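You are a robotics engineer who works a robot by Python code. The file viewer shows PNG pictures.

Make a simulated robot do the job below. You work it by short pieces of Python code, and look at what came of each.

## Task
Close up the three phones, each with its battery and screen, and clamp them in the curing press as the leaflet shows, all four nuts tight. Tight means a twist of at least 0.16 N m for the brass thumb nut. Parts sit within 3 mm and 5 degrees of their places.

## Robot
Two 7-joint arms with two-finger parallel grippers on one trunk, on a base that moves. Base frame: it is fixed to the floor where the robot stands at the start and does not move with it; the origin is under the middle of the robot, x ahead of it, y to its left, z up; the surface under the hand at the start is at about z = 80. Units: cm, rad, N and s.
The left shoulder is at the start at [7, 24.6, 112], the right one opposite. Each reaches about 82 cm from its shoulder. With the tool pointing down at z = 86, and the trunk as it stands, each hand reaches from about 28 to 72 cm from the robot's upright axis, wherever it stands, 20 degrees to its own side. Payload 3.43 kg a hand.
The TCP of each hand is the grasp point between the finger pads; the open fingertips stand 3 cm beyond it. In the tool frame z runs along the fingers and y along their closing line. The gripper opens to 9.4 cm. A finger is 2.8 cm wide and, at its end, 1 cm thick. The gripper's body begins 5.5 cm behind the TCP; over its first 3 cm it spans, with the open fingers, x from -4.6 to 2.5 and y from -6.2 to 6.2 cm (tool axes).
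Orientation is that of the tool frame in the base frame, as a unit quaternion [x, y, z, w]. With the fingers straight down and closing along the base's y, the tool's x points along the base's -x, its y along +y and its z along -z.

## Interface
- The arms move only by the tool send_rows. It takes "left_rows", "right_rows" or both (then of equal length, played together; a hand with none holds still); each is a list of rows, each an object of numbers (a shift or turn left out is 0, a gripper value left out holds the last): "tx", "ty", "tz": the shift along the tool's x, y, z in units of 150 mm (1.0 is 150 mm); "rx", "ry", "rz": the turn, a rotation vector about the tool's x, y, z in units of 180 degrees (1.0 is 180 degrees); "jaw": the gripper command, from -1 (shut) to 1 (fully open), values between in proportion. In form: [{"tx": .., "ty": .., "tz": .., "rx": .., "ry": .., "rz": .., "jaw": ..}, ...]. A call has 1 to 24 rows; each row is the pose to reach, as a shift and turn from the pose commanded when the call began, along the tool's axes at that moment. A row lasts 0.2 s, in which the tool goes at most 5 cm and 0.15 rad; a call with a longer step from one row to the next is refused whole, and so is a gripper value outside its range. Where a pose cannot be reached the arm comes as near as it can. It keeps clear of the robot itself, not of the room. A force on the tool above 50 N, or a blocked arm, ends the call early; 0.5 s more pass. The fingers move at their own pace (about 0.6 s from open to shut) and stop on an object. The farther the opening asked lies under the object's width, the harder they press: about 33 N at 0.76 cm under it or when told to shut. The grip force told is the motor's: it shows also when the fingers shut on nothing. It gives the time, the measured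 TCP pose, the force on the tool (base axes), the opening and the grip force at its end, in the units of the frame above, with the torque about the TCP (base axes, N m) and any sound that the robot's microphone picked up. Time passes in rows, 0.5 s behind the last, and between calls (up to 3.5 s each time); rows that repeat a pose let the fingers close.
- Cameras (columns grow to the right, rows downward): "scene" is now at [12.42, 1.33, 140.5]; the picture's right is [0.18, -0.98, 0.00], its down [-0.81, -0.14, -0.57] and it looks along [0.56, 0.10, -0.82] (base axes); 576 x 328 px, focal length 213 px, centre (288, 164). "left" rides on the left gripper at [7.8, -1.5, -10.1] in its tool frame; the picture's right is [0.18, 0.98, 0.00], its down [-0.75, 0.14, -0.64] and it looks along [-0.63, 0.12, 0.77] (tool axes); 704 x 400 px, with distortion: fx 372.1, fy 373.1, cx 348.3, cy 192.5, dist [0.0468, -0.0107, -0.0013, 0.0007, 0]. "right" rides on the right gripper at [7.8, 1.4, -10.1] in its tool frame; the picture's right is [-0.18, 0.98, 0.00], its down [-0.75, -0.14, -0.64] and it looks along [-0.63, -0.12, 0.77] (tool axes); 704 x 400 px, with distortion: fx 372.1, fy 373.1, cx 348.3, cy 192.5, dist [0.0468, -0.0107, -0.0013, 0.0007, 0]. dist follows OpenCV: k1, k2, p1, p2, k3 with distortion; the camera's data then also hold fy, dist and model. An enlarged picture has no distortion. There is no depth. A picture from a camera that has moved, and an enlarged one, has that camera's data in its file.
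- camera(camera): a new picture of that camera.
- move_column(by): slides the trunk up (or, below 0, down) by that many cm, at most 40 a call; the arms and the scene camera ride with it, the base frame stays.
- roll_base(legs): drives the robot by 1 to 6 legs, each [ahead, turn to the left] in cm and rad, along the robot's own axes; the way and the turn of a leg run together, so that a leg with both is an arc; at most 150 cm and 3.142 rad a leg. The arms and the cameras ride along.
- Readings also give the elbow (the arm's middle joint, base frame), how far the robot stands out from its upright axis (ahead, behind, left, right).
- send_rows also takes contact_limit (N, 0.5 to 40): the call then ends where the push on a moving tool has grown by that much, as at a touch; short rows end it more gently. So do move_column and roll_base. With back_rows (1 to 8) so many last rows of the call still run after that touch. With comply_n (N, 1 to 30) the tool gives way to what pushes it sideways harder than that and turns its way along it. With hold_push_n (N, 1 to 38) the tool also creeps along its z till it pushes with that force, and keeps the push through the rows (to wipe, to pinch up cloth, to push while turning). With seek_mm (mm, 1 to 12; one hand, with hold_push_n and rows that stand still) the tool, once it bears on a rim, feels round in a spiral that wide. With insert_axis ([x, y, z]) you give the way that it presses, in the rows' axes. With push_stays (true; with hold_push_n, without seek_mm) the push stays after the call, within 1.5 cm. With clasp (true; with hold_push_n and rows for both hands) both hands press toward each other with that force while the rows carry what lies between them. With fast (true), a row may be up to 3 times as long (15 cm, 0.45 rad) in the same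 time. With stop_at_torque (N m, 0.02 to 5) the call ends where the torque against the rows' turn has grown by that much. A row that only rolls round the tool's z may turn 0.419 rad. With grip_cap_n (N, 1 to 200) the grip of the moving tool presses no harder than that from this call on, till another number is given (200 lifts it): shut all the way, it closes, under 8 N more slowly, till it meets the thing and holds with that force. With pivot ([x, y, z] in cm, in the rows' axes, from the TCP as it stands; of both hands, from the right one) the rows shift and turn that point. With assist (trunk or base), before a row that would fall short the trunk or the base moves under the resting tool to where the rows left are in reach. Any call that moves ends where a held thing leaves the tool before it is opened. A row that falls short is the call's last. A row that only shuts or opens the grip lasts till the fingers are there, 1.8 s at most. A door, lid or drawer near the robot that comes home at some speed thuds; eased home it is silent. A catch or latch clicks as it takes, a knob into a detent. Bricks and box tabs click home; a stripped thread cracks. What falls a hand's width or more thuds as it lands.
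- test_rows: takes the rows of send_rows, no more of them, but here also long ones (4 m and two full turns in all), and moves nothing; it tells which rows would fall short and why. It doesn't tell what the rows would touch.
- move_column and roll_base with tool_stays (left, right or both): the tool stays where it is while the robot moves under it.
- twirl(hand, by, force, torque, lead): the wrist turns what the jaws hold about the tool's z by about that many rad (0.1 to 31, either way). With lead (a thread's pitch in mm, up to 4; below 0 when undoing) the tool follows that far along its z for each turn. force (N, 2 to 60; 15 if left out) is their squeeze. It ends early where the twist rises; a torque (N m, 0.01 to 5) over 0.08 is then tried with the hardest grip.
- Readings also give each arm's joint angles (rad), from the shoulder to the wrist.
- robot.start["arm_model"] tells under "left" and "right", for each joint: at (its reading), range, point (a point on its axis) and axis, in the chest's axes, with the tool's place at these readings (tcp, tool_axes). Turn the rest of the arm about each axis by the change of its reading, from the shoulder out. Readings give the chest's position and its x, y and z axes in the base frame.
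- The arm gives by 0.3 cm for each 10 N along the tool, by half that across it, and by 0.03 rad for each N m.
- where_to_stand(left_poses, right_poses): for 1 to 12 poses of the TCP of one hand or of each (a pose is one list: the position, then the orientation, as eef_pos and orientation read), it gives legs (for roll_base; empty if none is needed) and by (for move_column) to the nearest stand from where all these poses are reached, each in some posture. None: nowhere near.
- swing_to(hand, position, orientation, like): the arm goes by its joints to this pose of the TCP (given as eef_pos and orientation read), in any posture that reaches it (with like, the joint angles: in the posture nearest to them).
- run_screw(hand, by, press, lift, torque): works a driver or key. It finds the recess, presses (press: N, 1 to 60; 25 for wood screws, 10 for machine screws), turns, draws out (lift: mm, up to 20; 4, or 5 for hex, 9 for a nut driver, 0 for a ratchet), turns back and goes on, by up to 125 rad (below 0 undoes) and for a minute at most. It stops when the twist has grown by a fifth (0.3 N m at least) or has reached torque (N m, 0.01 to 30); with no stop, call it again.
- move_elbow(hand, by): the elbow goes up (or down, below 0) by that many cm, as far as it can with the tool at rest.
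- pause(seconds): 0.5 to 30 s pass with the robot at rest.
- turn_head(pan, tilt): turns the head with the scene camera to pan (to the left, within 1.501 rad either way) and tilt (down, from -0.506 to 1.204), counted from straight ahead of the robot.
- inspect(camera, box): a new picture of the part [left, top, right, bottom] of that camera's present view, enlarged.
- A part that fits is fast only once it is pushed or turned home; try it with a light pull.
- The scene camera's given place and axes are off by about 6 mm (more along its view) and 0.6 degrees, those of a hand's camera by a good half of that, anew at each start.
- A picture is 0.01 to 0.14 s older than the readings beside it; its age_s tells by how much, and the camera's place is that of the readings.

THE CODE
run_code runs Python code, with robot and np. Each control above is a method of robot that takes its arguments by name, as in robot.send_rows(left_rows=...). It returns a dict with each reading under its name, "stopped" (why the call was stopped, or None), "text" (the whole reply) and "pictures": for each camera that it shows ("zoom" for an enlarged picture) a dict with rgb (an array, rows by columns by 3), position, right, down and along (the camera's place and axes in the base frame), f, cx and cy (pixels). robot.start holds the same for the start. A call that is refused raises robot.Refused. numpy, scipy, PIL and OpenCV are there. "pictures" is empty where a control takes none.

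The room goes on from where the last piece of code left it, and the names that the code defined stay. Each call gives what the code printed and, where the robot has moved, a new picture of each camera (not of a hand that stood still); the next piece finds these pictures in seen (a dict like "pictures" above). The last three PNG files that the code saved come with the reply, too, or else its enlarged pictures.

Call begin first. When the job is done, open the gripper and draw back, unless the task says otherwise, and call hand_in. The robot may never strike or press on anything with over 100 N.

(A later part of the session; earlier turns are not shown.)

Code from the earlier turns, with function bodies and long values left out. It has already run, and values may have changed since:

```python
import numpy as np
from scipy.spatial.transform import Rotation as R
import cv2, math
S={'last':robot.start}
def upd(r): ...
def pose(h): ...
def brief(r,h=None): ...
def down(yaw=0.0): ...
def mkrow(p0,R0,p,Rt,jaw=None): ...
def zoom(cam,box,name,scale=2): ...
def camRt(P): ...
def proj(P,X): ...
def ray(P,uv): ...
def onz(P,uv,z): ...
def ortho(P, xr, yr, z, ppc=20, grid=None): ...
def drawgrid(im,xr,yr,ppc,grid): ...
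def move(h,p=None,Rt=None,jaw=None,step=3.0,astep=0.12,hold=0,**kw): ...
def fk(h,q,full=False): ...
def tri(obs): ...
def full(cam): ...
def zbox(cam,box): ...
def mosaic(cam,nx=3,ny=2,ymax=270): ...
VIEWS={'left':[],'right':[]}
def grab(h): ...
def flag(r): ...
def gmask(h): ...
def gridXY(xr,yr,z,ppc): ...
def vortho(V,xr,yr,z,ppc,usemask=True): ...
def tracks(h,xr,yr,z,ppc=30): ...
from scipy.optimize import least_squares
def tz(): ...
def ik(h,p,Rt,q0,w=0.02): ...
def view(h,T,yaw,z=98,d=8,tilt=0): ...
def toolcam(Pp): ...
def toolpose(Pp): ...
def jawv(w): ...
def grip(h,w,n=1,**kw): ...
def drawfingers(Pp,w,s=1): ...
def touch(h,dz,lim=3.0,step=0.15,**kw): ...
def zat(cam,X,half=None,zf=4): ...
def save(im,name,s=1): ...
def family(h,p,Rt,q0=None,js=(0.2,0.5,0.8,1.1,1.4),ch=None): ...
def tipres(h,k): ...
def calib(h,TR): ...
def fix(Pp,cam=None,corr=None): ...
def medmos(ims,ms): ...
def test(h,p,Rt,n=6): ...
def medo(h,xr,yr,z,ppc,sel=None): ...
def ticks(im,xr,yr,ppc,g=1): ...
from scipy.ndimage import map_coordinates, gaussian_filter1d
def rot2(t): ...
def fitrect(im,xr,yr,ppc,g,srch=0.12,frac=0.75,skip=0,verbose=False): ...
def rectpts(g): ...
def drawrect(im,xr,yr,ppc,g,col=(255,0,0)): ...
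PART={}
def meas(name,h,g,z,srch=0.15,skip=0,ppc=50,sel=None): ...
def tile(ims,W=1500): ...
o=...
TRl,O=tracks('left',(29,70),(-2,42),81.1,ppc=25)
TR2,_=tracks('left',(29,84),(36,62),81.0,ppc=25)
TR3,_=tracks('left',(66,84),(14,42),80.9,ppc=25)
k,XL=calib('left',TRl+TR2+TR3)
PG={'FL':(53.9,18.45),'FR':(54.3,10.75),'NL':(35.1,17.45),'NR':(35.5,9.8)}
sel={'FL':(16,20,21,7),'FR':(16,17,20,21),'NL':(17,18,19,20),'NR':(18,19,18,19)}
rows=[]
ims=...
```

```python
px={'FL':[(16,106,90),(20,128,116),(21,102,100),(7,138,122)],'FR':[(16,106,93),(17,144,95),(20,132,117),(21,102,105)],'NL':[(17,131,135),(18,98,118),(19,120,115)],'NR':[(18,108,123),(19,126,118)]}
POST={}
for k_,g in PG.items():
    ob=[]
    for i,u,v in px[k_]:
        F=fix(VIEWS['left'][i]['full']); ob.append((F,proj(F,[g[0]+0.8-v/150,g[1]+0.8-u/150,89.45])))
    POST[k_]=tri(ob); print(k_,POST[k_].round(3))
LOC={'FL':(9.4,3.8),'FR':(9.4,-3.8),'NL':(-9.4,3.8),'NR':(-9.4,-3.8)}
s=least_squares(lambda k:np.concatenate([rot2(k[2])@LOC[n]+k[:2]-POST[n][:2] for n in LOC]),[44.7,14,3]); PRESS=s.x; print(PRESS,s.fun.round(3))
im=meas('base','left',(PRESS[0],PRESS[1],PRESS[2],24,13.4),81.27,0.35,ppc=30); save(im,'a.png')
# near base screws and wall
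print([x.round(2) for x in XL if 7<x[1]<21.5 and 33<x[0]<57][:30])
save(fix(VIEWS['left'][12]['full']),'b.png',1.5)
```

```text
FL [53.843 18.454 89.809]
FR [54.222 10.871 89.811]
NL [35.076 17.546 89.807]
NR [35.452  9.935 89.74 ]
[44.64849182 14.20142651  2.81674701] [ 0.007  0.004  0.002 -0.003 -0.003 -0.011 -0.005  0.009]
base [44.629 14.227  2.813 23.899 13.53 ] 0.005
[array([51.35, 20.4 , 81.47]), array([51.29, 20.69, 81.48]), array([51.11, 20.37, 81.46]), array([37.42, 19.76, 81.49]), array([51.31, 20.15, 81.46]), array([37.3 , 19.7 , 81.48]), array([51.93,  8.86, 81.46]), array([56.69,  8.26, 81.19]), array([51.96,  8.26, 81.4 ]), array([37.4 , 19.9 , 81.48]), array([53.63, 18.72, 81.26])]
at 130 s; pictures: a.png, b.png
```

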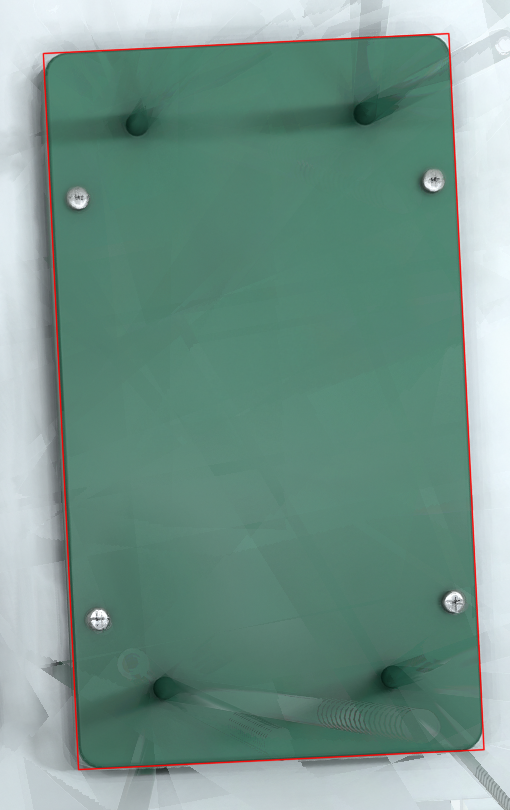

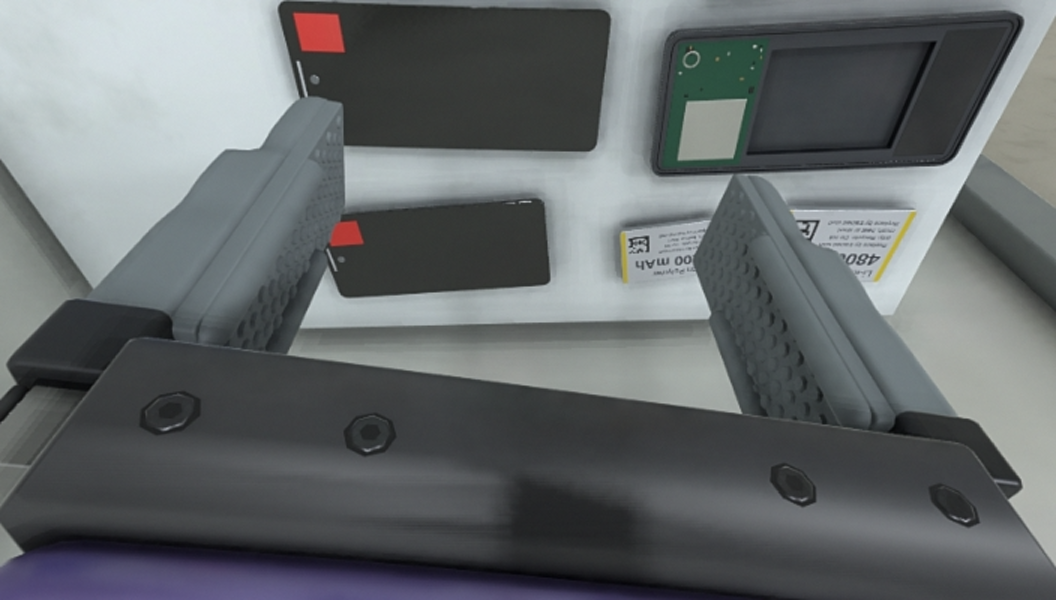

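```python
def p2w(name,xy):
    g=PART[name]; return rot2(g[2])@np.array(xy,float)+g[:2]
def w2p(name,xy):
    g=PART[name]; return rot2(-g[2])@(np.array(xy[:2],float)-g[:2])
SUB={}
def sub(name,key,loc,z,srch=0.2):
    g=PART[name]; c=p2w(name,loc[:2]); im=meas('_', 'left',(c[0],c[1],g[2],loc[2],loc[3]),z,srch); f=PART['_']
    SUB[name,key]=np.r_[w2p(name,f),f[3],f[4]]; print('   ',name,key,SUB[name,key].round(3)); return im
o=[sub('hL','pcb',(5.4,0,4.2,6.6),81.13),sub('hM','pcb',(5.0,0,3.9,6.0),81.13),sub('hS','pcb',(4.35,0,3.45,5.4),81.13),
   sub('hL','pad',(-6.2,0,2.6,6.4),81.13),sub('hM','pad',(-5.7,0,2.3,5.8),81.13),sub('hS','pad',(-5.1,0,1.8,5.2),81.13),
   sub('hL','can',(5.15,1.25,3.05,3.3),81.13),sub('hM','can',(4.65,1.15,2.7,3.0),81.13),sub('hS','can',(4.05,1.0,2.25,2.7),81.13),
   sub('sL','tab',(6.15,-2.25,2.1,1.7),80.88),sub('sM','tab',(5.45,-1.95,2.1,1.7),80.88),sub('sS','tab',(4.65,-1.65,2.1,1.7),80.88)]
save(tile(o),'a.png')
```

```text
_ [44.375 47.687  2.817  4.264  6.994] 0.001
    hL pcb [ 5.378e+00 -3.000e-03  4.264e+00  6.994e+00]
_ [44.875 28.183  5.622  4.17   6.333] 0.0
    hM pcb [ 4.995e+00 -2.000e-03  4.170e+00  6.333e+00]
_ [44.063 38.743  6.213  3.716  5.741] 0.001
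    hS pcb [4.416 0.011 3.716 5.741]
_ [32.839 47.148  2.853  2.657  6.415] 0.0
    hL pad [-6.171  0.017  2.657  6.415]
_ [34.16  27.123  5.631  2.565  5.789] 0.0
    hM pad [-5.772 -0.006  2.565  5.789]
_ [34.632 37.729  6.145  1.848  5.192] 0.0
    hS pad [-5.069e+00  1.000e-03  1.848e+00  5.192e+00]
_ [44.111 48.955  2.79   3.05   3.31 ] 0.0
    hL can [5.175 1.275 3.05  3.31 ]
_ [44.428 29.238  5.632  2.682  2.978] 0.0
    hM can [4.654 1.092 2.682 2.978]
_ [43.627 39.653  6.083  2.252  2.707] 0.0
    hS can [4.079 0.962 2.252 2.707]
_ [64.083 44.368 -0.557  2.099  1.695] 0.0
    sL tab [ 6.175 -2.228  2.099  1.695]
_ [65.31  56.09   5.861  2.11   1.7  ] 0.0
    sM tab [ 5.48  -1.913  2.11   1.7  ]
_ [64.303 36.502  2.852  2.097  1.695] 0.0
    sS tab [ 4.679 -1.643  2.097  1.695]
at 130 s; pictures: a.png
```

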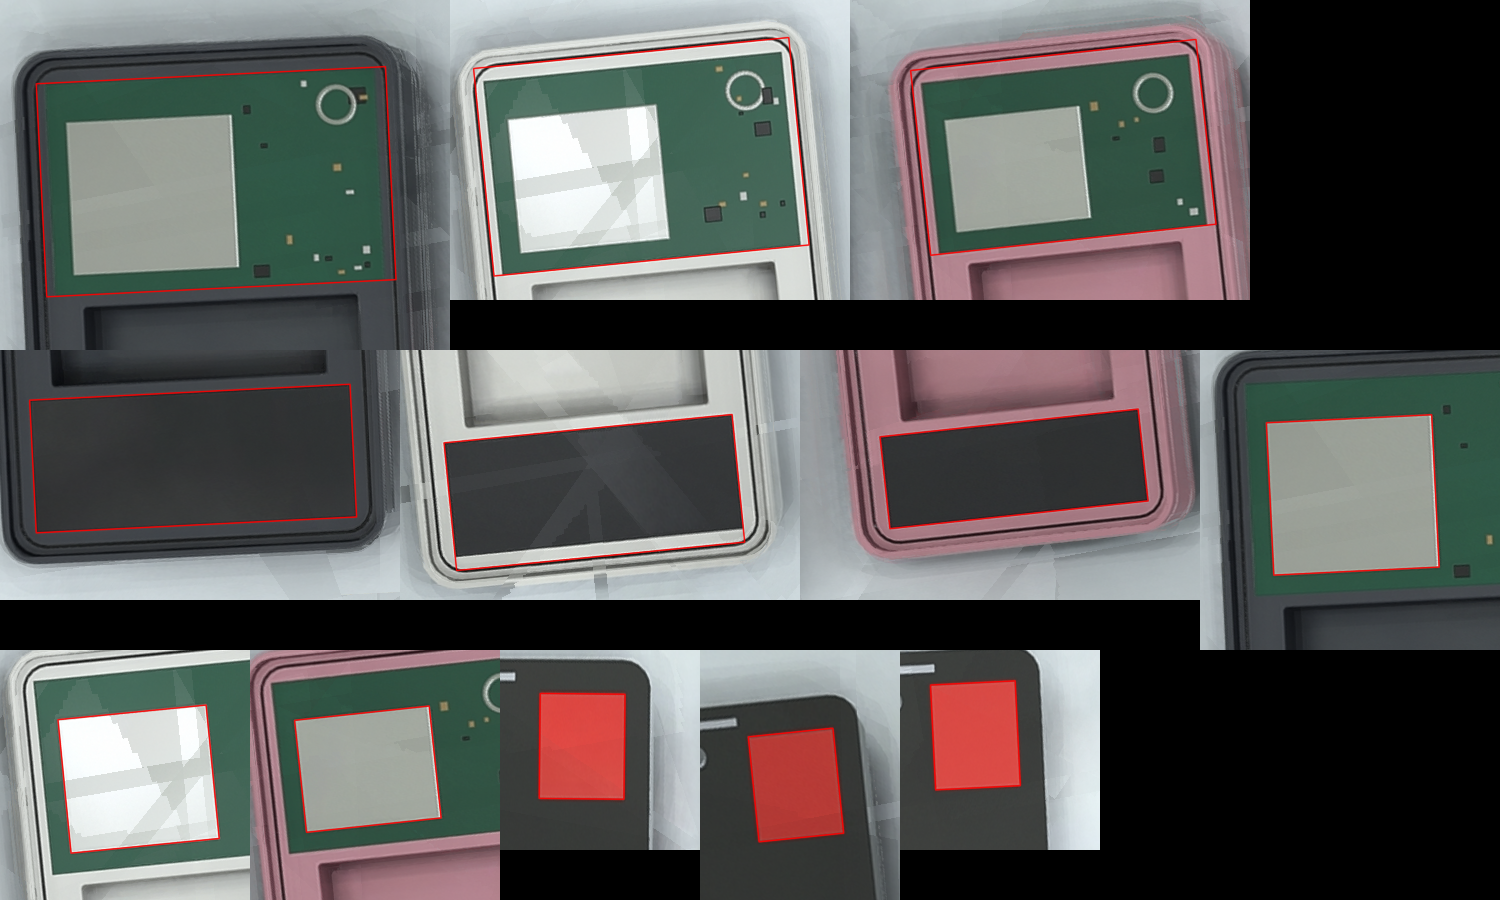

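```python
DIM={'L':(16.2,7.6,7.6,5.52),'M':(14.8,7.0,6.9,4.9),'S':(13.2,6.4,6.2,4.3)}
def seg(a,b,n,pol,z=0,sil=False,ds=0.3):
    a=np.array(a,float);b=np.array(b,float); m=max(2,int(np.linalg.norm(b-a)/ds)+1)
    return [(*(a+(b-a)*t),z,n[0],n[1],pol,sil) for t in np.linspace(0,1,m)]
def rect(cx,cy,L,W,pol,z=0,sil=False,r=0.2,sides='fnlr',skip=0):
    o=[];a=L/2;b=W/2   # normal points outward; pol=+1: inside darker, -1: inside brighter, 0: any
    if 'f' in sides:o+=seg((cx+a,cy-b+r),(cx+a,cy+b-r),(1,0),pol,z,sil)
    if 'n' in sides:o+=seg((cx-a,cy-b+r),(cx-a,cy+b-r),(-1,0),pol,z,sil)
    if 'l' in sides:o+=[s for s in seg((cx-a+r,cy+b),(cx+a-r,cy+b),(0,1),pol,z,sil) if abs(s[0])>=skip]
    if 'r' in sides:o+=[s for s in seg((cx-a+r,cy-b),(cx+a-r,cy-b),(0,-1),pol,z,sil) if abs(s[0])>=skip]
    return o
def circ(cx,cy,r,pol,z=0,n=16,sil=False):
    return [(cx+r*np.cos(t),cy+r*np.sin(t),z,np.cos(t),np.sin(t),pol,sil) for t in np.arange(n)*2*np.pi/n]
MODEL={}
for k_,(L,W,bl,bw) in DIM.items():
    t=rect(0,0,L+0.1,W+0.1,1,r=0.6,skip=1.8)+rect(0,0,21.2,10,0,sil=True,r=0.8,skip=1.8)
    for sx in (-1,1):
        for sy in (-1,1):
            t+=circ(9.4*sx,3.8*sy,0.45,1); t+=seg((1.525*sx,sy*(W/2+0.25)),(1.525*sx,sy*4.8),(sx,0),1,ds=0.15)
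    MODEL['t'+k_]=np.array(t)
    x0=-0.8+bl/2+0.25; x1=L/2-0.6; x2=-0.8-bl/2-0.25; c=SUB['h'+k_,'can']
    MODEL['h'+k_]=np.array(rect(-0.8,0,bl,bw,1)+rect((x0+x1)/2,0,x1-x0,W-1.0,0 if k_=='L' else 1)+rect((x2-x1)/2,0,x2+x1,W-1.2,1)+rect(c[0],c[1],c[2],c[3],-1))
    MODEL['s'+k_]=np.array(rect(0,0,L-0.4,W-0.4,0,sil=True,r=0.6)+rect(L/2-0.2-1.72,-(W/2-0.2-1.36),2.1,1.7,-1))
    MODEL['b'+k_]=np.array(rect(0,0,bl-0.16,bw-0.16,0,sil=True,r=0.3)+rect(0,0,bl-0.16-0.58,bw-0.16,-1,r=0.3,sides='fn'))
BODY={'left':[[0,190],[85,195],[90,218],[645,286],[704,300],[704,400],[0,400]],'right':[[0,300],[120,298],[600,246],[704,220],[704,400],[0,400]]}
def occl(F,w):
    h=F['cam']; Q=toolcam(F); m=np.zeros((400,704),np.uint8); cv2.fillPoly(m,[np.array(BODY[h],np.int32)],255)
    for sg in (-1,1):
        for (z0,z1,t,xh) in ((0.5,3.03,1.15,1.47),(-5.5,0.9,1.95,1.6)):
            pts=np.array([[x,sg*y,z] for x in(-xh,xh) for y in (w/2-0.02,w/2+t) for z in (z0,z1)]); uv=proj(Q,pts)
            cv2.fillConvexPoly(m,cv2.convexHull(np.round(uv).astype(np.int32)),255)
    return cv2.dilate(m,np.ones((3,3),np.uint8))
def shot(h,nx=3,ny=2):
    V=dict(full=full(h),tiles=mosaic(h,nx,ny),pose=pose(h),w=S['last'][h+'_gripper_width']); V['occ']=occl(V['full'],V['w']); return V
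def mkpose(x,y,z,th): return np.array([x,y,z],float),R.from_euler('z',th,degrees=True)
def fitmodel(V,name,T0,srch=(0.25,0.12,0.06,0.05),sz=0.08,stilt=0.003,hide=None,minc=4,model=None,quiet=False):
    M=MODEL[name] if model is None else model; F=fix(V['full']); tiles=[fix(t) for t in V['tiles']]; cam=camRt(F)[1]
    fl=[t['rgb'].astype(np.float32) for t in tiles]; k=np.zeros(6); c0,R0=T0
    def TT(k): return c0+k[:3],R.from_rotvec(k[3:])*R0
    for s_ in srch:
        c,Rr=TT(k); X=Rr.apply(M[:,:3])+c; N=Rr.apply(np.c_[M[:,3:5],np.zeros(len(M))]); Tn=np.cross(Rr.apply([0,0,1]),N)
        ok=~((M[:,6]>0)&(np.einsum('ij,ij->i',N,cam-X)>-0.3))
        Y=(X-cam)@camRt(F)[0].T; ok&=(Y[:,2]>1)&(np.abs(Y[:,0])<1.1*Y[:,2])&(np.abs(Y[:,1])<0.7*Y[:,2])
        for dd in (-s_,0,s_):
            uv=np.round(proj(F,X+N*dd)).astype(int); ins=(uv[:,0]>=0)&(uv[:,0]<704)&(uv[:,1]>=0)&(uv[:,1]<400); ok&=ins
            ok[ins]&=V['occ'][uv[ins,1],uv[ins,0]]==0
        if hide is not None: ok&=~hide(X,cam)
        ds=np.arange(-s_-0.04,s_+0.041,0.005); idx=[];hit=[];wt=[]
        for i in np.where(ok)[0]:
            G=X[i]+ds[:,None,None]*N[i]+np.linspace(-0.06,0.06,5)[None,:,None]*Tn[i]
            for t,f_ in zip(tiles[::-1],fl[::-1]):
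                H,W=f_.shape[:2]; u0=proj(t,X[i])
                if not(0<u0[0]<W and 0<u0[1]<H): continue
                uv=proj(t,G).astype(np.float32)
                if uv.min()<1 or uv[...,0].max()>W-2 or uv[...,1].max()>H-2: continue
                pr=cv2.remap(f_,uv[...,0],uv[...,1],cv2.INTER_LINEAR).mean(1); g=gaussian_filter1d(pr,2.5,axis=0,order=1)*6.3
                gr=np.linalg.norm(g,axis=1)
                if M[i,5]!=0: gr=gr*(g.sum(1)*M[i,5]>0)
                gr[:8]=0; gr[-8:]=0; j=gr.argmax()
                if gr[j]>minc and 8<j<len(ds)-9: idx.append(i); hit.append(X[i]+ds[j]*N[i]); wt.append(min(1,gr[j]/25))
                break
        if len(idx)<6: print(name,'too few edges',len(idx)); return TT(k),None
        idx=np.array(idx); hit=np.array(hit); wt=np.array(wt)
        pn=np.cross(hit-cam,Tn[idx]); pn/=np.linalg.norm(pn,axis=1)[:,None]
        def err(k):
            c,Rr=TT(k); return np.einsum('ij,ij->i',Rr.apply(M[idx,:3])+c-cam,pn)
        w=wt.copy()
        for it in range(6):
            s=least_squares(lambda k:np.r_[err(k)*w/0.015,k[2]/sz,k[3:5]/stilt,k[:2]/0.5,k[5]/0.05],k,method='lm'); k=s.x; e=err(k); w=wt/np.sqrt(1+(e/max(0.012,s_/(2+2*it)))**2)**2
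    sd=np.sqrt(np.diag(np.linalg.inv(s.jac.T@s.jac))); c,Rr=TT(k)
    info=dict(hit=hit,e=e,sd=sd,X=Rr.apply(M[:,:3])+c,ok=ok)
    if not quiet: print(name,'c',c.round(3),'ypr',Rr.as_euler('ZYX',degrees=True).round(2),'n',len(idx),'/',ok.sum(),'inl',(np.abs(e)<0.025).sum(),'med',np.median(np.abs(e)).round(3),'sd',sd[:3].round(3),np.degrees(sd[5]).round(2))
    return (c,Rr),info
def showfit(V,infos,xr,yr,z,ppc=60):
    im=vortho(V,xr,yr,z,ppc)[0]; cam=camRt(fix(V['full']))[1]
    def uv(X):
        Y=cam+(X-cam)*((z-cam[2])/(X[:,2]-cam[2]))[:,None]; return np.round(np.c_[(yr[1]-Y[:,1])*ppc,(xr[1]-Y[:,0])*ppc]*16).astype(int)
    for info in infos:
        if info is None: continue
        for p_ in uv(info['X']): cv2.circle(im,tuple(map(int,p_)),16,(255,0,255),-1,cv2.LINE_AA,4)
        for p_,e in zip(uv(info['hit']),info['e']): cv2.circle(im,tuple(map(int,p_)),40,(0,255,0) if abs(e)<0.025 else (255,0,0),1,cv2.LINE_AA,4)
    return ticks(im,xr,yr,ppc)
def step(h,d=(0,0,0),rv=(0,0,0),n=None,hold=2,jaw=None,**kw):
    # commanded increment in base axes
    p0,R0=pose(h); d=np.array(d,float); rv=np.array(rv,float)
    n=n or max(1,int(np.ceil(np.linalg.norm(d)/1.5)),int(np.ceil(np.linalg.norm(rv)/0.1)))
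    rows=[mkrow(p0,R0,p0+d*i/n,R.from_rotvec(rv*i/n)*R0,jaw) for i in range(1,n+1)]; rows+=[rows[-1]]*hold
    r=upd(robot.send_rows(**{h+'_rows':rows},**kw)); flag(r); return r
r=move('left',[44,27.7,99],down(5.6)); r=move('left',[40,27.7,88],down(5.6),hold=3)
g=PART['hM']; T0=mkpose(g[0],g[1],81.13,g[2]); cum=np.zeros(3)
for d in ((0,0,0),(1,0,0),(-1,0,0),(0,0.5,0),(0,-0.5,0),(0,0,-2),(0.1,0,0),(0,0.1,0),(-0.1,-0.1,0),(0,0,2)):
    if any(d): r=step('left',d)
    cum+=d; V=shot('left'); T,info=fitmodel(V,'hM',T0,quiet=True,sz=0.3,stilt=0.004); p,Rt=toolpose(V['full'])
    # tool pose in the part's frame, put back in the map
    pv=T0[0]+T0[1].apply(T[1].inv().apply(p-T[0])); Rv=T0[1]*T[1].inv()*Rt
    print(d,'vis-cum',(pv-cum).round(3),np.degrees((Rv*down(5.6).inv()).as_rotvec()).round(2),'read-cum',(pose('left')[0]-cum).round(2),'cam-cum',(p-cum).round(2),np.degrees((Rt*down(5.6).inv()).as_rotvec()).round(2))
save(showfit(V,[info],(33,50),(21,35),81.13),'a.png')
```

```text
(0, 0, 0) vis-cum [39.903 27.776 88.185] [-0.11  0.17 -0.01] read-cum [39.96 27.67 88.27] cam-cum [39.93 27.85 88.16] [-0.19  0.04 -0.21]
(1, 0, 0) vis-cum [39.868 27.767 88.152] [0.37 0.25 0.5 ] read-cum [39.87 27.71 88.15] cam-cum [39.75 27.7  88.08] [0.34 0.14 0.5 ]
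(-1, 0, 0) vis-cum [39.959 27.752 88.116] [0.4  0.3  0.52] read-cum [40.05 27.64 88.06] cam-cum [39.99 27.79 88.11] [0.33 0.15 0.46]
(0, 0.5, 0) vis-cum [39.955 27.778 87.99 ] [0.29 0.16 0.4 ] read-cum [39.93 27.66 87.99] cam-cum [39.95 27.69 88.11] [0.31 0.16 0.4 ]
(0, -0.5, 0) vis-cum [39.964 27.743 87.993] [0.43 0.32 0.52] read-cum [40.08 27.62 88.1 ] cam-cum [39.92 27.74 87.97] [0.37 0.13 0.42]
(0, 0, -2) vis-cum [39.95  27.75  87.975] [0.34 0.38 0.53] read-cum [39.88 27.58 87.91] cam-cum [39.87 27.74 87.92] [0.29 0.15 0.43]
(0.1, 0, 0) vis-cum [39.855 27.752 88.012] [0.37 0.34 0.51] read-cum [39.78 27.59 87.93] cam-cum [39.78 27.75 87.94] [0.29 0.1  0.42]
(0, 0.1, 0) vis-cum [39.937 27.78  87.997] [0.39 0.36 0.53] read-cum [40.05 27.76 87.88] cam-cum [39.96 27.81 87.93] [0.29 0.09 0.34]
(-0.1, -0.1, 0) vis-cum [39.957 27.717 88.092] [0.38 0.34 0.51] read-cum [39.99 27.71 88.15] cam-cum [40.04 27.71 88.07] [0.29 0.21 0.41]
(0, 0, 2) vis-cum [39.973 27.836 88.041] [0.42 0.31 0.5 ] read-cum [39.96 27.81 88.07] cam-cum [40.   27.86 88.04] [0.37 0.13 0.4 ]
at 141 s; pictures: scene, left, a.png
```

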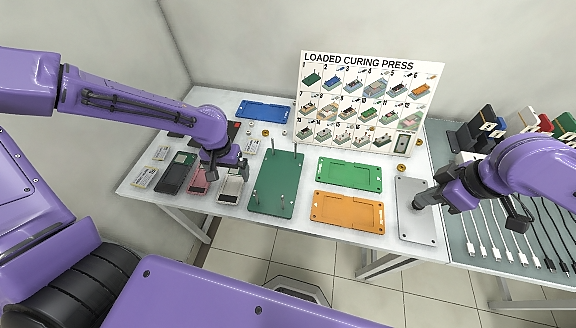

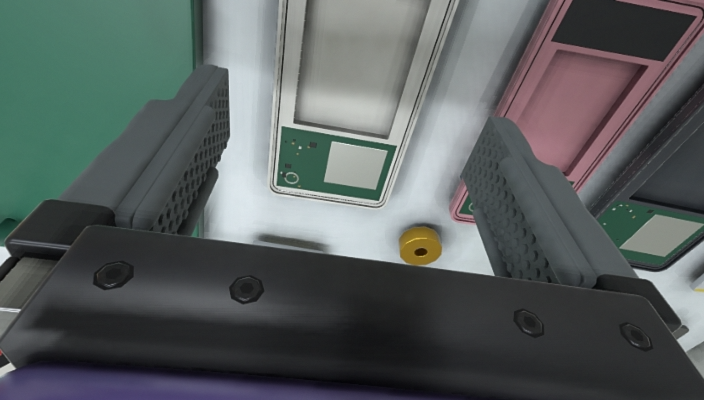

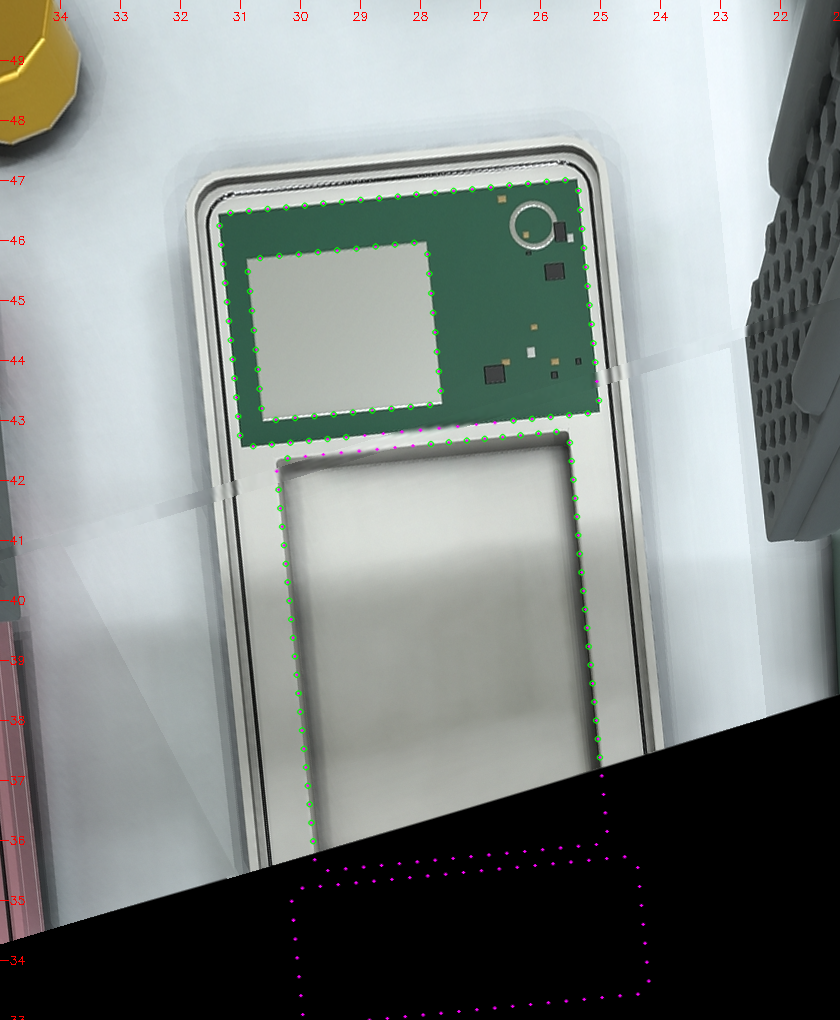

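```python
def stepA(h,d=(0,0,0),rv=(0,0,0),mode='fix',amp=1.0,**kw):
    p0,R0=pose(h); d=np.array(d,float); Rt=R.from_rotvec(np.array(rv,float))*R0
    o=np.array([0.25,0.25,0.35])*amp; w=np.radians([0.8,0.8,1.5])*amp
    sc={'fix':[1,1,0.5,0.2,0,0,0],'dec':[1,1,-0.7,-0.7,0.45,0.45,-0.25,-0.25,0.1,0,0]}[mode]
    rows=[mkrow(p0,R0,p0+d+o*[s,s,abs(s)],R.from_rotvec(w*s)*Rt) for s in sc]
    r=upd(robot.send_rows(**{h+'_rows':rows},**kw)); flag(r); return r
r=step('left',(0,0,-2)); 
for mode in ('fix','dec'):
  cum=np.zeros(3); cr=np.zeros(3)
  for d,rv in (((0,0,0),0),((0.05,0,0),0),((0,0.05,0),0.2),((-0.1,0,0),0),((0,-0.1,-0.05),-0.4),((0.05,0.05,0.05),0.2)):
    r=stepA('left',d,(0,0,np.radians(rv)),mode); cum+=d; cr[2]+=rv
    V=shot('left'); T,info=fitmodel(V,'hM',T0,quiet=True,sz=0.3,stilt=0.004); p,Rt=toolpose(V['full'])
    pv=T0[0]+T0[1].apply(T[1].inv().apply(p-T[0])); Rv=T0[1]*T[1].inv()*Rt
    print(mode,d,rv,'vis-cum',(pv-cum).round(3),(np.degrees((Rv*down(5.6).inv()).as_rotvec())-cr).round(2),'read',(pose('left')[0]-cum).round(2),'cam',(p-cum).round(2),(np.degrees((Rt*down(5.6).inv()).as_rotvec())-cr).round(2))
```

```text
fix (0, 0, 0) 0 vis-cum [39.927 27.753 86.006] [-0.04  0.39  0.24] read [39.98 27.82 85.96] cam [40.03 27.74 85.94] [-0.08  0.27  0.13]
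fix (0.05, 0, 0) 0 vis-cum [39.921 27.672 86.026] [-0.04  0.4   0.28] read [40.06 27.67 86.03] cam [40.01 27.69 86.03] [-0.08  0.23  0.09]
fix (0, 0.05, 0) 0.2 vis-cum [39.946 27.76  86.065] [0.36 0.37 0.4 ] read [40.02 27.6  86.02] cam [39.98 27.7  86.08] [0.27 0.22 0.2 ]
fix (-0.1, 0, 0) 0 vis-cum [40.036 27.727 86.036] [0.38 0.39 0.48] read [40.1  27.57 86.  ] cam [40.06 27.67 86.06] [0.28 0.23 0.27]
fix (0, -0.1, -0.05) -0.4 vis-cum [39.985 27.65  85.949] [0.45 0.42 0.28] read [40.05 27.58 85.87] cam [39.89 27.55 85.93] [0.43 0.25 0.18]
fix (0.05, 0.05, 0.05) 0.2 vis-cum [39.928 27.711 86.059] [0.32 0.43 0.41] read [39.96 27.61 86.1 ] cam [39.86 27.81 86.2 ] [0.24 0.27 0.4 ]
dec (0, 0, 0) 0 vis-cum [39.915 27.819 86.03 ] [0.22 0.47 0.24] read [40.07 27.81 85.96] cam [39.94 27.83 86.02] [0.16 0.34 0.08]
dec (0.05, 0, 0) 0 vis-cum [40.002 27.81  85.963] [0.08 0.31 0.42] read [39.95 27.65 86.03] cam [40.08 27.8  85.86] [0.07 0.09 0.3 ]
dec (0, 0.05, 0) 0.2 vis-cum [39.9   27.725 85.973] [0.5  0.17 0.35] read [39.95 27.7  86.1 ] cam [39.81 27.79 85.93] [ 0.45 -0.03  0.19]
dec (-0.1, 0, 0) 0 vis-cum [39.963 27.666 85.96 ] [0.36 0.56 0.34] read [39.93 27.58 86.02] cam [39.98 27.65 85.9 ] [0.28 0.44 0.28]
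dec (0, -0.1, -0.05) -0.4 vis-cum [39.926 27.686 86.035] [0.38 0.47 0.26] read [39.98 27.7  85.94] cam [40.01 27.76 86.1 ] [0.34 0.27 0.14]
dec (0.05, 0.05, 0.05) 0.2 vis-cum [39.942 27.776 85.966] [0.01 0.25 0.28] read [39.99 27.66 86.02] cam [39.95 27.79 85.87] [-0.01  0.11  0.13]
at 165 s; pictures: scene, left, 530_zoom.png, 531_zoom.png, 532_zoom.png
```

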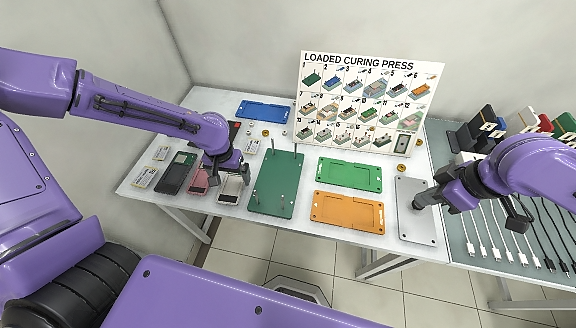

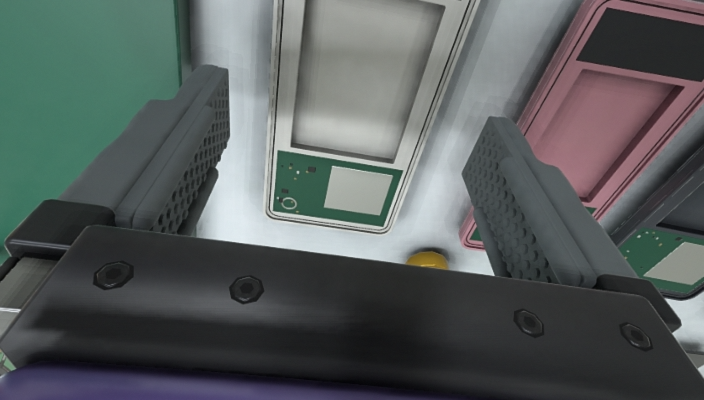

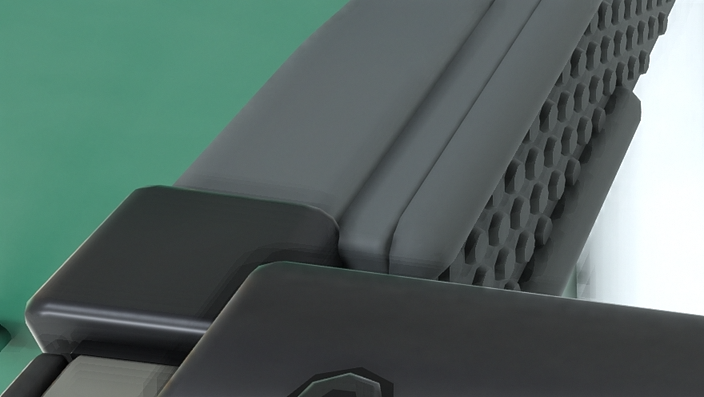

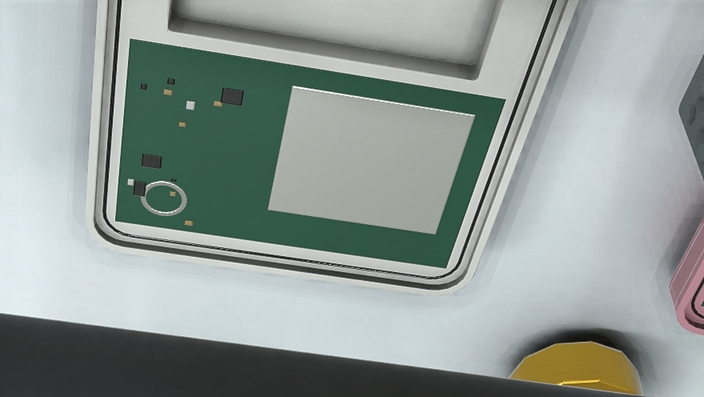

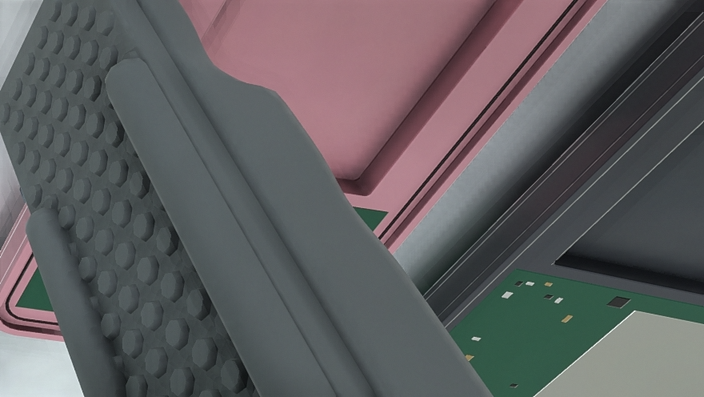

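```python
r=move('left',[42,30,100],down(30))
r=move('right',[38,-22,102],down(30),jaw=1)
r=upd(robot.roll_base(legs=[[7,0]])); print(r['text'])
```

```text
time_s: 169.0
left_eef_pos: [49.16, 30.23, 100.02]
left_orientation: [-0.261, 0.965, 0.0, -0.001]
left_wrist_force: [0.4, 0.0, 0.0]
left_moment: [-0.01, 0.09, 0.01]
left_gripper_width: 9.42
left_gripper_force: 0.3
left_joint angles: [2.939, 0.691, 0.14, 2.112, -0.485, -1.253, 1.374]
left_elbow: [21.19, 42.79, 133.59]
right_eef_pos: [45.21, -21.76, 101.75]
right_orientation: [-0.261, 0.965, 0.0, -0.004]
right_wrist_force: [0.3, 1.0, -0.7]
right_moment: [0.03, 0.03, 0.03]
right_gripper_width: 9.4
right_gripper_force: 0.0
right_joint angles: [2.454, 1.075, 0.932, 2.251, -0.613, -1.777, 1.051]
right_elbow: [25.53, -49.03, 123.29]
trunk travel left (down, up): [-70.0, 14.0]
robot x, y, heading: [6.7, 0.2, 0.003]
stands out: [48.3, 27.2, 50.5, 56.4]
chest position: [7.24, 0.03, 112.04]
chest axes: [[1.0, 0.0015, -0.0027], [-0.0015, 1.0, 0.0], [0.0027, 0.0, 1.0]]
head pan, tilt: [0.251, 0.981]
at 169 s; pictures: scene, right, left
```

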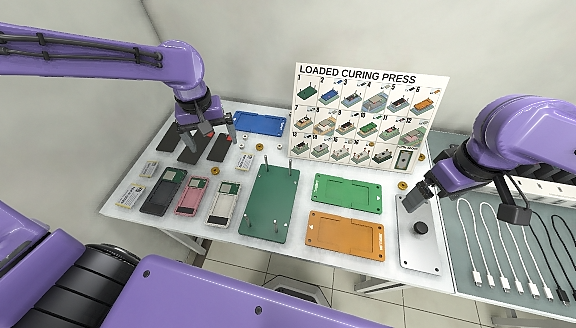

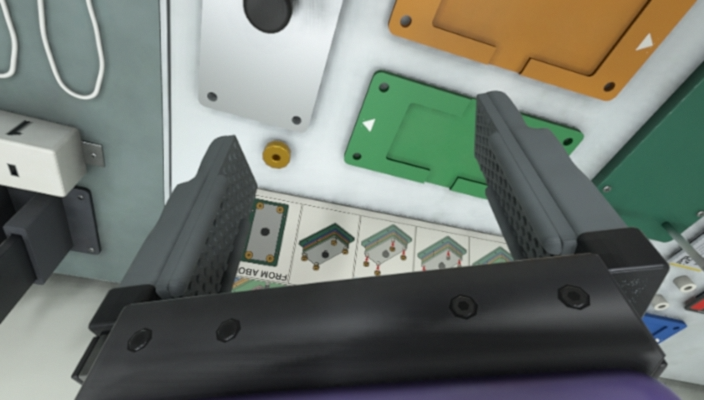

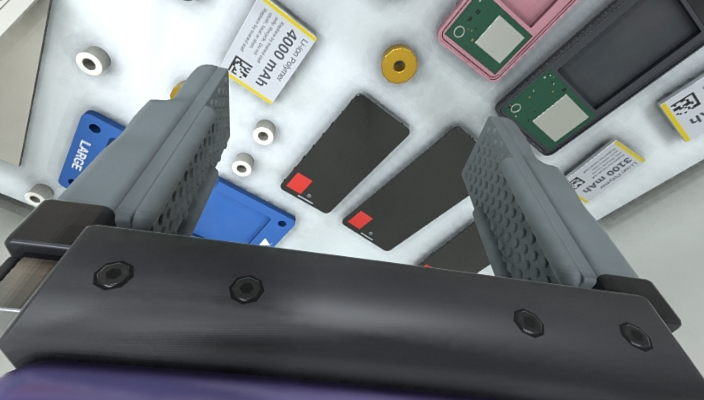

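```python
ZT={'t':80.88,'h':81.13,'s':80.88,'b':80.99}
def T_of(name): g=PART[name]; return mkpose(g[0],g[1],ZT[name[0]],g[2])
def shot(h,nx=3,ny=2):
    V=dict(full=full(h),tiles=mosaic(h,nx,ny,ymax=258),pose=pose(h),w=S['last'][h+'_gripper_width']); V['occ']=occl(V['full'],V['w']); return V
V=shot('left')
for n in ('sS','bM','sL'):
    print(PART[n]); fitmodel(V,n,T_of(n))
def comp(A,B): return A[0]+A[1].apply(B[0]),A[1]*B[1]
def inv(A): return -A[1].inv().apply(A[0]),A[1].inv()
def G(x,y,z,yaw): return np.array([x,y,z],float),down(yaw)
Tt=T_of('tL'); gp=comp(Tt,G(3.5,4.425,6,0)); print(gp[0])
r=move('left',[60,32,98],down(80)); r=move('left',gp[0]+[0,0,8],gp[1],jaw=jawv(2.4)); r=move('left',gp[0],gp[1],hold=2,contact_limit=8); brief(r,'left'); print(r['left_joint angles'])
V=shot('left'); T,info=fitmodel(V,'tL',Tt); save(showfit(V,[info],(63,81),(22,42),80.88,45),'a.png')
```

```text
[59.5492143  37.91243304  2.8157352  12.7924601   5.99612663]
sS c [59.392 37.972 80.878] ypr [ 2.78 -0.03 -0.05] n 78 / 78 inl 78 med 0.0 sd [0.031 0.02  0.04 ] 0.08
[55.725 27.246  2.85   6.74   4.74 ]
bM c [55.55  27.306 81.055] ypr [2.96 0.11 0.04] n 72 / 73 inl 62 med 0.005 sd [0.011 0.003 0.026] 0.08
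[57.93085992 46.65538946 -0.55734972 15.79182133  7.19824528]
sL c [57.774 46.737 80.869] ypr [-0.63 -0.03 -0.09] n 76 / 76 inl 76 med 0.001 sd [0.036 0.034 0.045] 0.09
[69.7093885  32.43241969 86.88      ]
left t 176.2 p [69.58, 32.38, 86.83] q [0.728, -0.686, 0.001, -0.004] F [0.2, -0.1, 0.3] M [0.0, 0.02, -0.01] w 2.38 gf 0.0 stop None
[2.039, 0.286, 0.195, 1.084, -0.056, -1.155, 1.983]
tL c [74.313 29.231 80.821] ypr [ 9.309e+01 -4.000e-02 -2.000e-02] n 133 / 145 inl 132 med 0.0 sd [0.005 0.008 0.012] 0.04
at 176 s; pictures: scene, left, a.png
```

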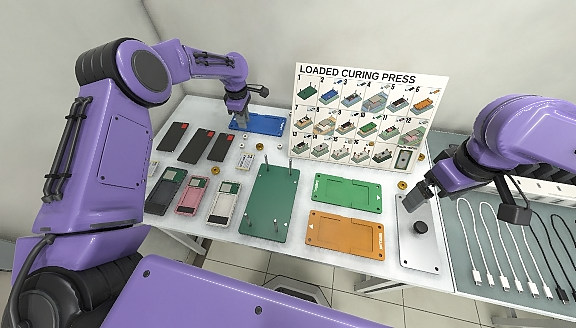

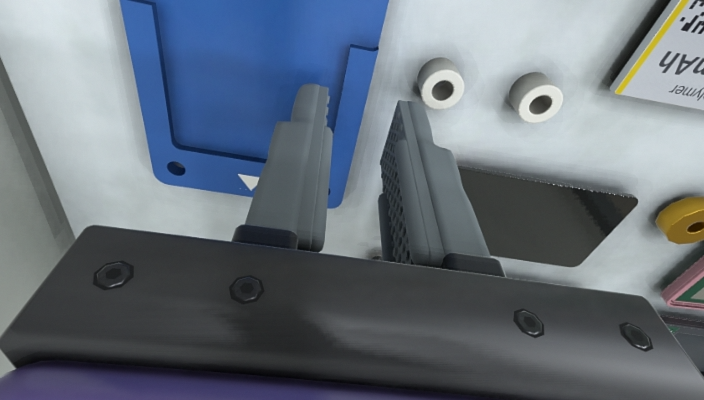

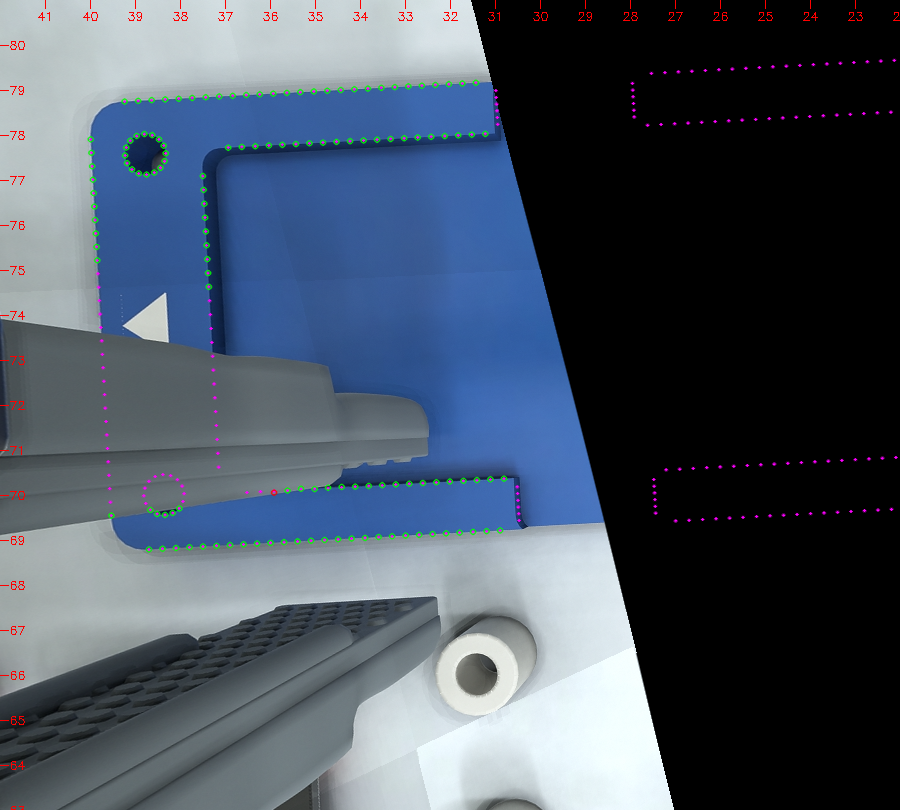

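```python
def rel(V,T):
    # tool pose in the part's frame
    return comp(inv(T),toolpose(V['full']))
def prel(A,Gp=None):
    return 'pos %s rot %s'%(A[0].round(3),np.degrees((A[1]*(down(0) if Gp is None else Gp[1]).inv()).as_rotvec()).round(2))
def servo(h,name,Tg,Gp,tol=0.04,atol=0.25,nmax=6,lim=None,**fk_):
    for it in range(nmax+1):
        V=shot(h); T,info=fitmodel(V,name,Tg,quiet=True,**fk_)
        if info is None: return V,T,info
        cur=toolpose(V['full']); tgt=comp(T,Gp); d=tgt[0]-cur[0]; rv=(tgt[1]*cur[1].inv()).as_rotvec()
        print('  err',d.round(3),np.degrees(rv).round(2),'inl',(np.abs(info['e'])<0.025).sum(),'/',info['ok'].sum())
        if (np.abs(d).max()<tol and np.degrees(np.abs(rv)).max()<atol) or it==nmax: return V,T,info
        r=step(h,d,rv,**({'contact_limit':lim} if lim else {}))
        if r['stopped']: return V,T,info
r=grip('left',2.0,2)
V,T,info=servo('left','tL',Tt,G(3.5,4.425,3.5,0),tol=0.08,atol=0.35,lim=5)
r=touch('left',1.3,lim=3,step=0.06)
V=shot('left'); T,info=fitmodel(V,'tL',Tt); print(prel(rel(V,T)))
```

```text
err [ 0.066  0.027 -2.443] [-0.22  0.25 -0.18] inl 121 / 129
  err [-0.012 -0.092  0.057] [-0.05 -0.25 -0.16] inl 121 / 135
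  err [ 0.11  -0.044  0.038] [-0.18  0.32  0.35] inl 120 / 132
  err [-0.069  0.02  -0.027] [-0.07 -0.28 -0.15] inl 120 / 136
STOPPED: stopped in row 19 (left hand): the force on the tool changed by as much as was asked; the commanded pose now lies on the row's line, as far along as the tool got
  >> stopped in row 19 (left hand): the force on the tool changed by as much as was asked; the commanded pose now lies on the row's line, as far along as the tool got
left t 184.6 p [69.79, 32.42, 83.59] q [0.728, -0.686, -0.002, 0.0] F [0.0, 0.2, 0.4] M [-0.01, -0.03, 0.0] w 2.0 gf 0.1 stop stopped in row 19 (left hand): the force on the tool changed by as much as was asked; the commanded pose now lies on the row's line, as far along as the tool got
tL c [74.314 29.155 80.816] ypr [ 9.303e+01 -5.000e-02  6.000e-02] n 115 / 124 inl 106 med 0.001 sd [0.006 0.009 0.011] 0.05
pos [3.549 4.369 2.693] rot [ 0.25 -0.11  0.16]
at 185 s; pictures: scene, left, 593_zoom.png, 594_zoom.png, 595_zoom.png
```

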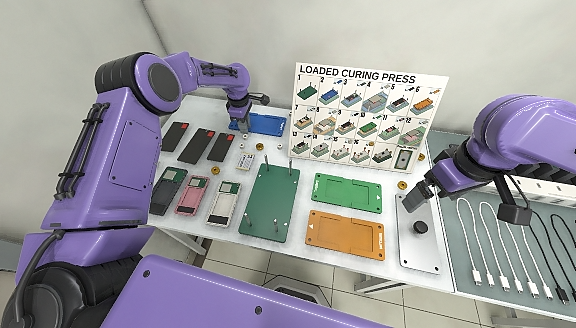

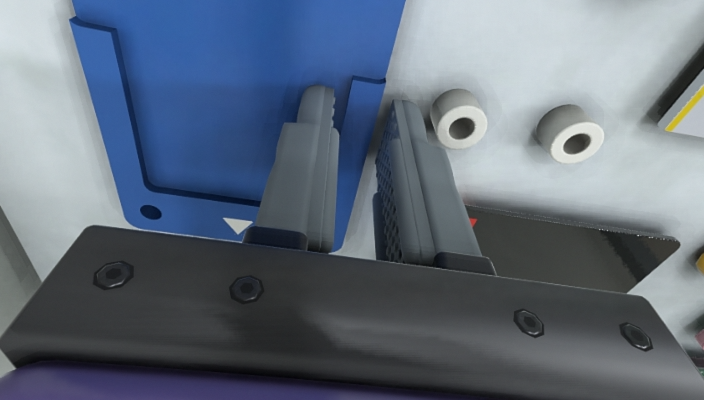

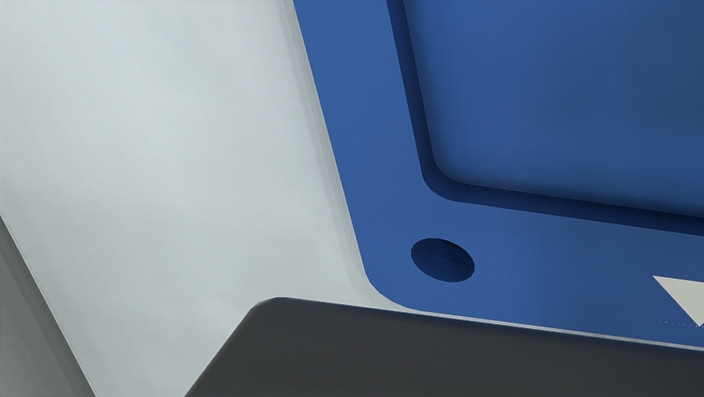

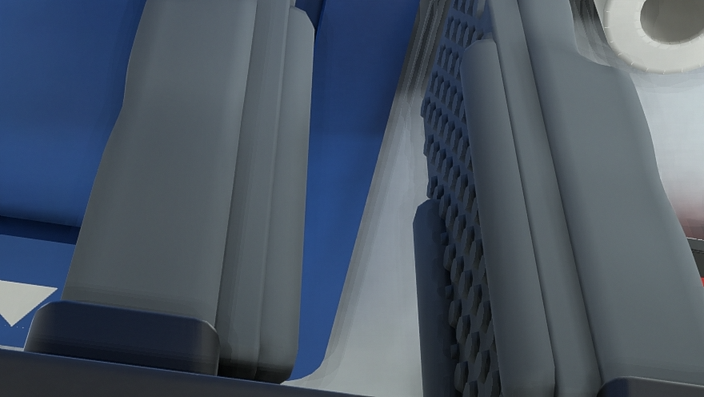

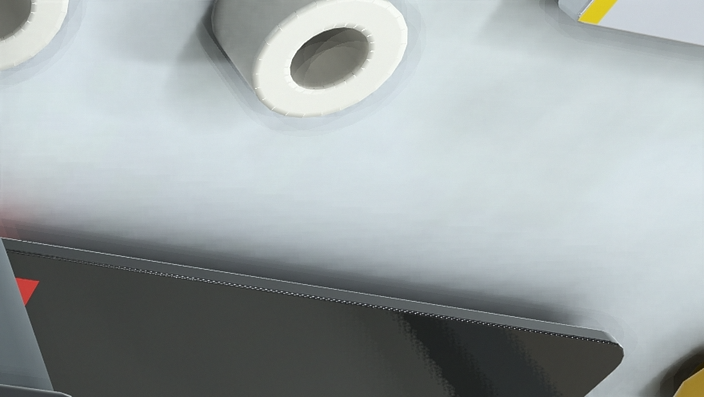

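```python
def flag(r):
    if r['stopped']: print('STOPPED:',r['stopped'][:110])
    for l in r['text'].split('\n'):
        if 'joints allow a turn' in l or (r['stopped'] and l==r['stopped']): continue
        if not any(l.startswith(k) for k in ('time_s','left_','right_','trunk travel','robot x','stands out','chest','head pan','at ')): print('  >>',l)
def brief(r,h):
    print(h,'p',r[h+'_eef_pos'],'F',r[h+'_wrist_force'],'M',r[h+'_moment'],'w',r[h+'_gripper_width'],'gf',r[h+'_gripper_force'])
r=grip('left',0,5); brief(r,'left')
V=shot('left'); T,info=fitmodel(V,'tL',T); H=inv(rel(V,T)); print(prel(rel(V,T)))
r=step('left',(0,0,1.5),n=5,hold=4); brief(r,'left')
V=shot('left'); T,info=fitmodel(V,'tL',comp(toolpose(V['full']),H),stilt=0.05,sz=0.3,srch=(0.4,0.2,0.1,0.06,0.05)); print(prel(rel(V,T)))
save(showfit(V,[info],(63,81),(22,42),T[0][2],45),'a.png')
```

```text
left p [69.79, 32.41, 83.59] F [0.0, -0.4, 0.4] M [0.0, -0.04, 0.03] w 1.06 gf 33.4
tL c [74.395 29.26  80.723] ypr [ 9.302e+01  9.000e-02 -1.200e-01] n 91 / 94 inl 90 med 0.003 sd [0.017 0.014 0.028] 0.06
pos [3.429 4.447 2.807] rot [ 0.45 -0.24  0.15]
left p [69.8, 32.32, 85.12] F [0.4, -0.1, -1.8] M [0.05, 0.09, -0.01] w 1.05 gf 32.7
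tL c [74.436 29.204 82.298] ypr [92.97  0.16 -0.34] n 89 / 92 inl 89 med 0.0 sd [0.024 0.017 0.038] 0.09
pos [3.421 4.408 2.817] rot [ 0.75 -0.4   0.22]
at 188 s; pictures: scene, left, a.png
```

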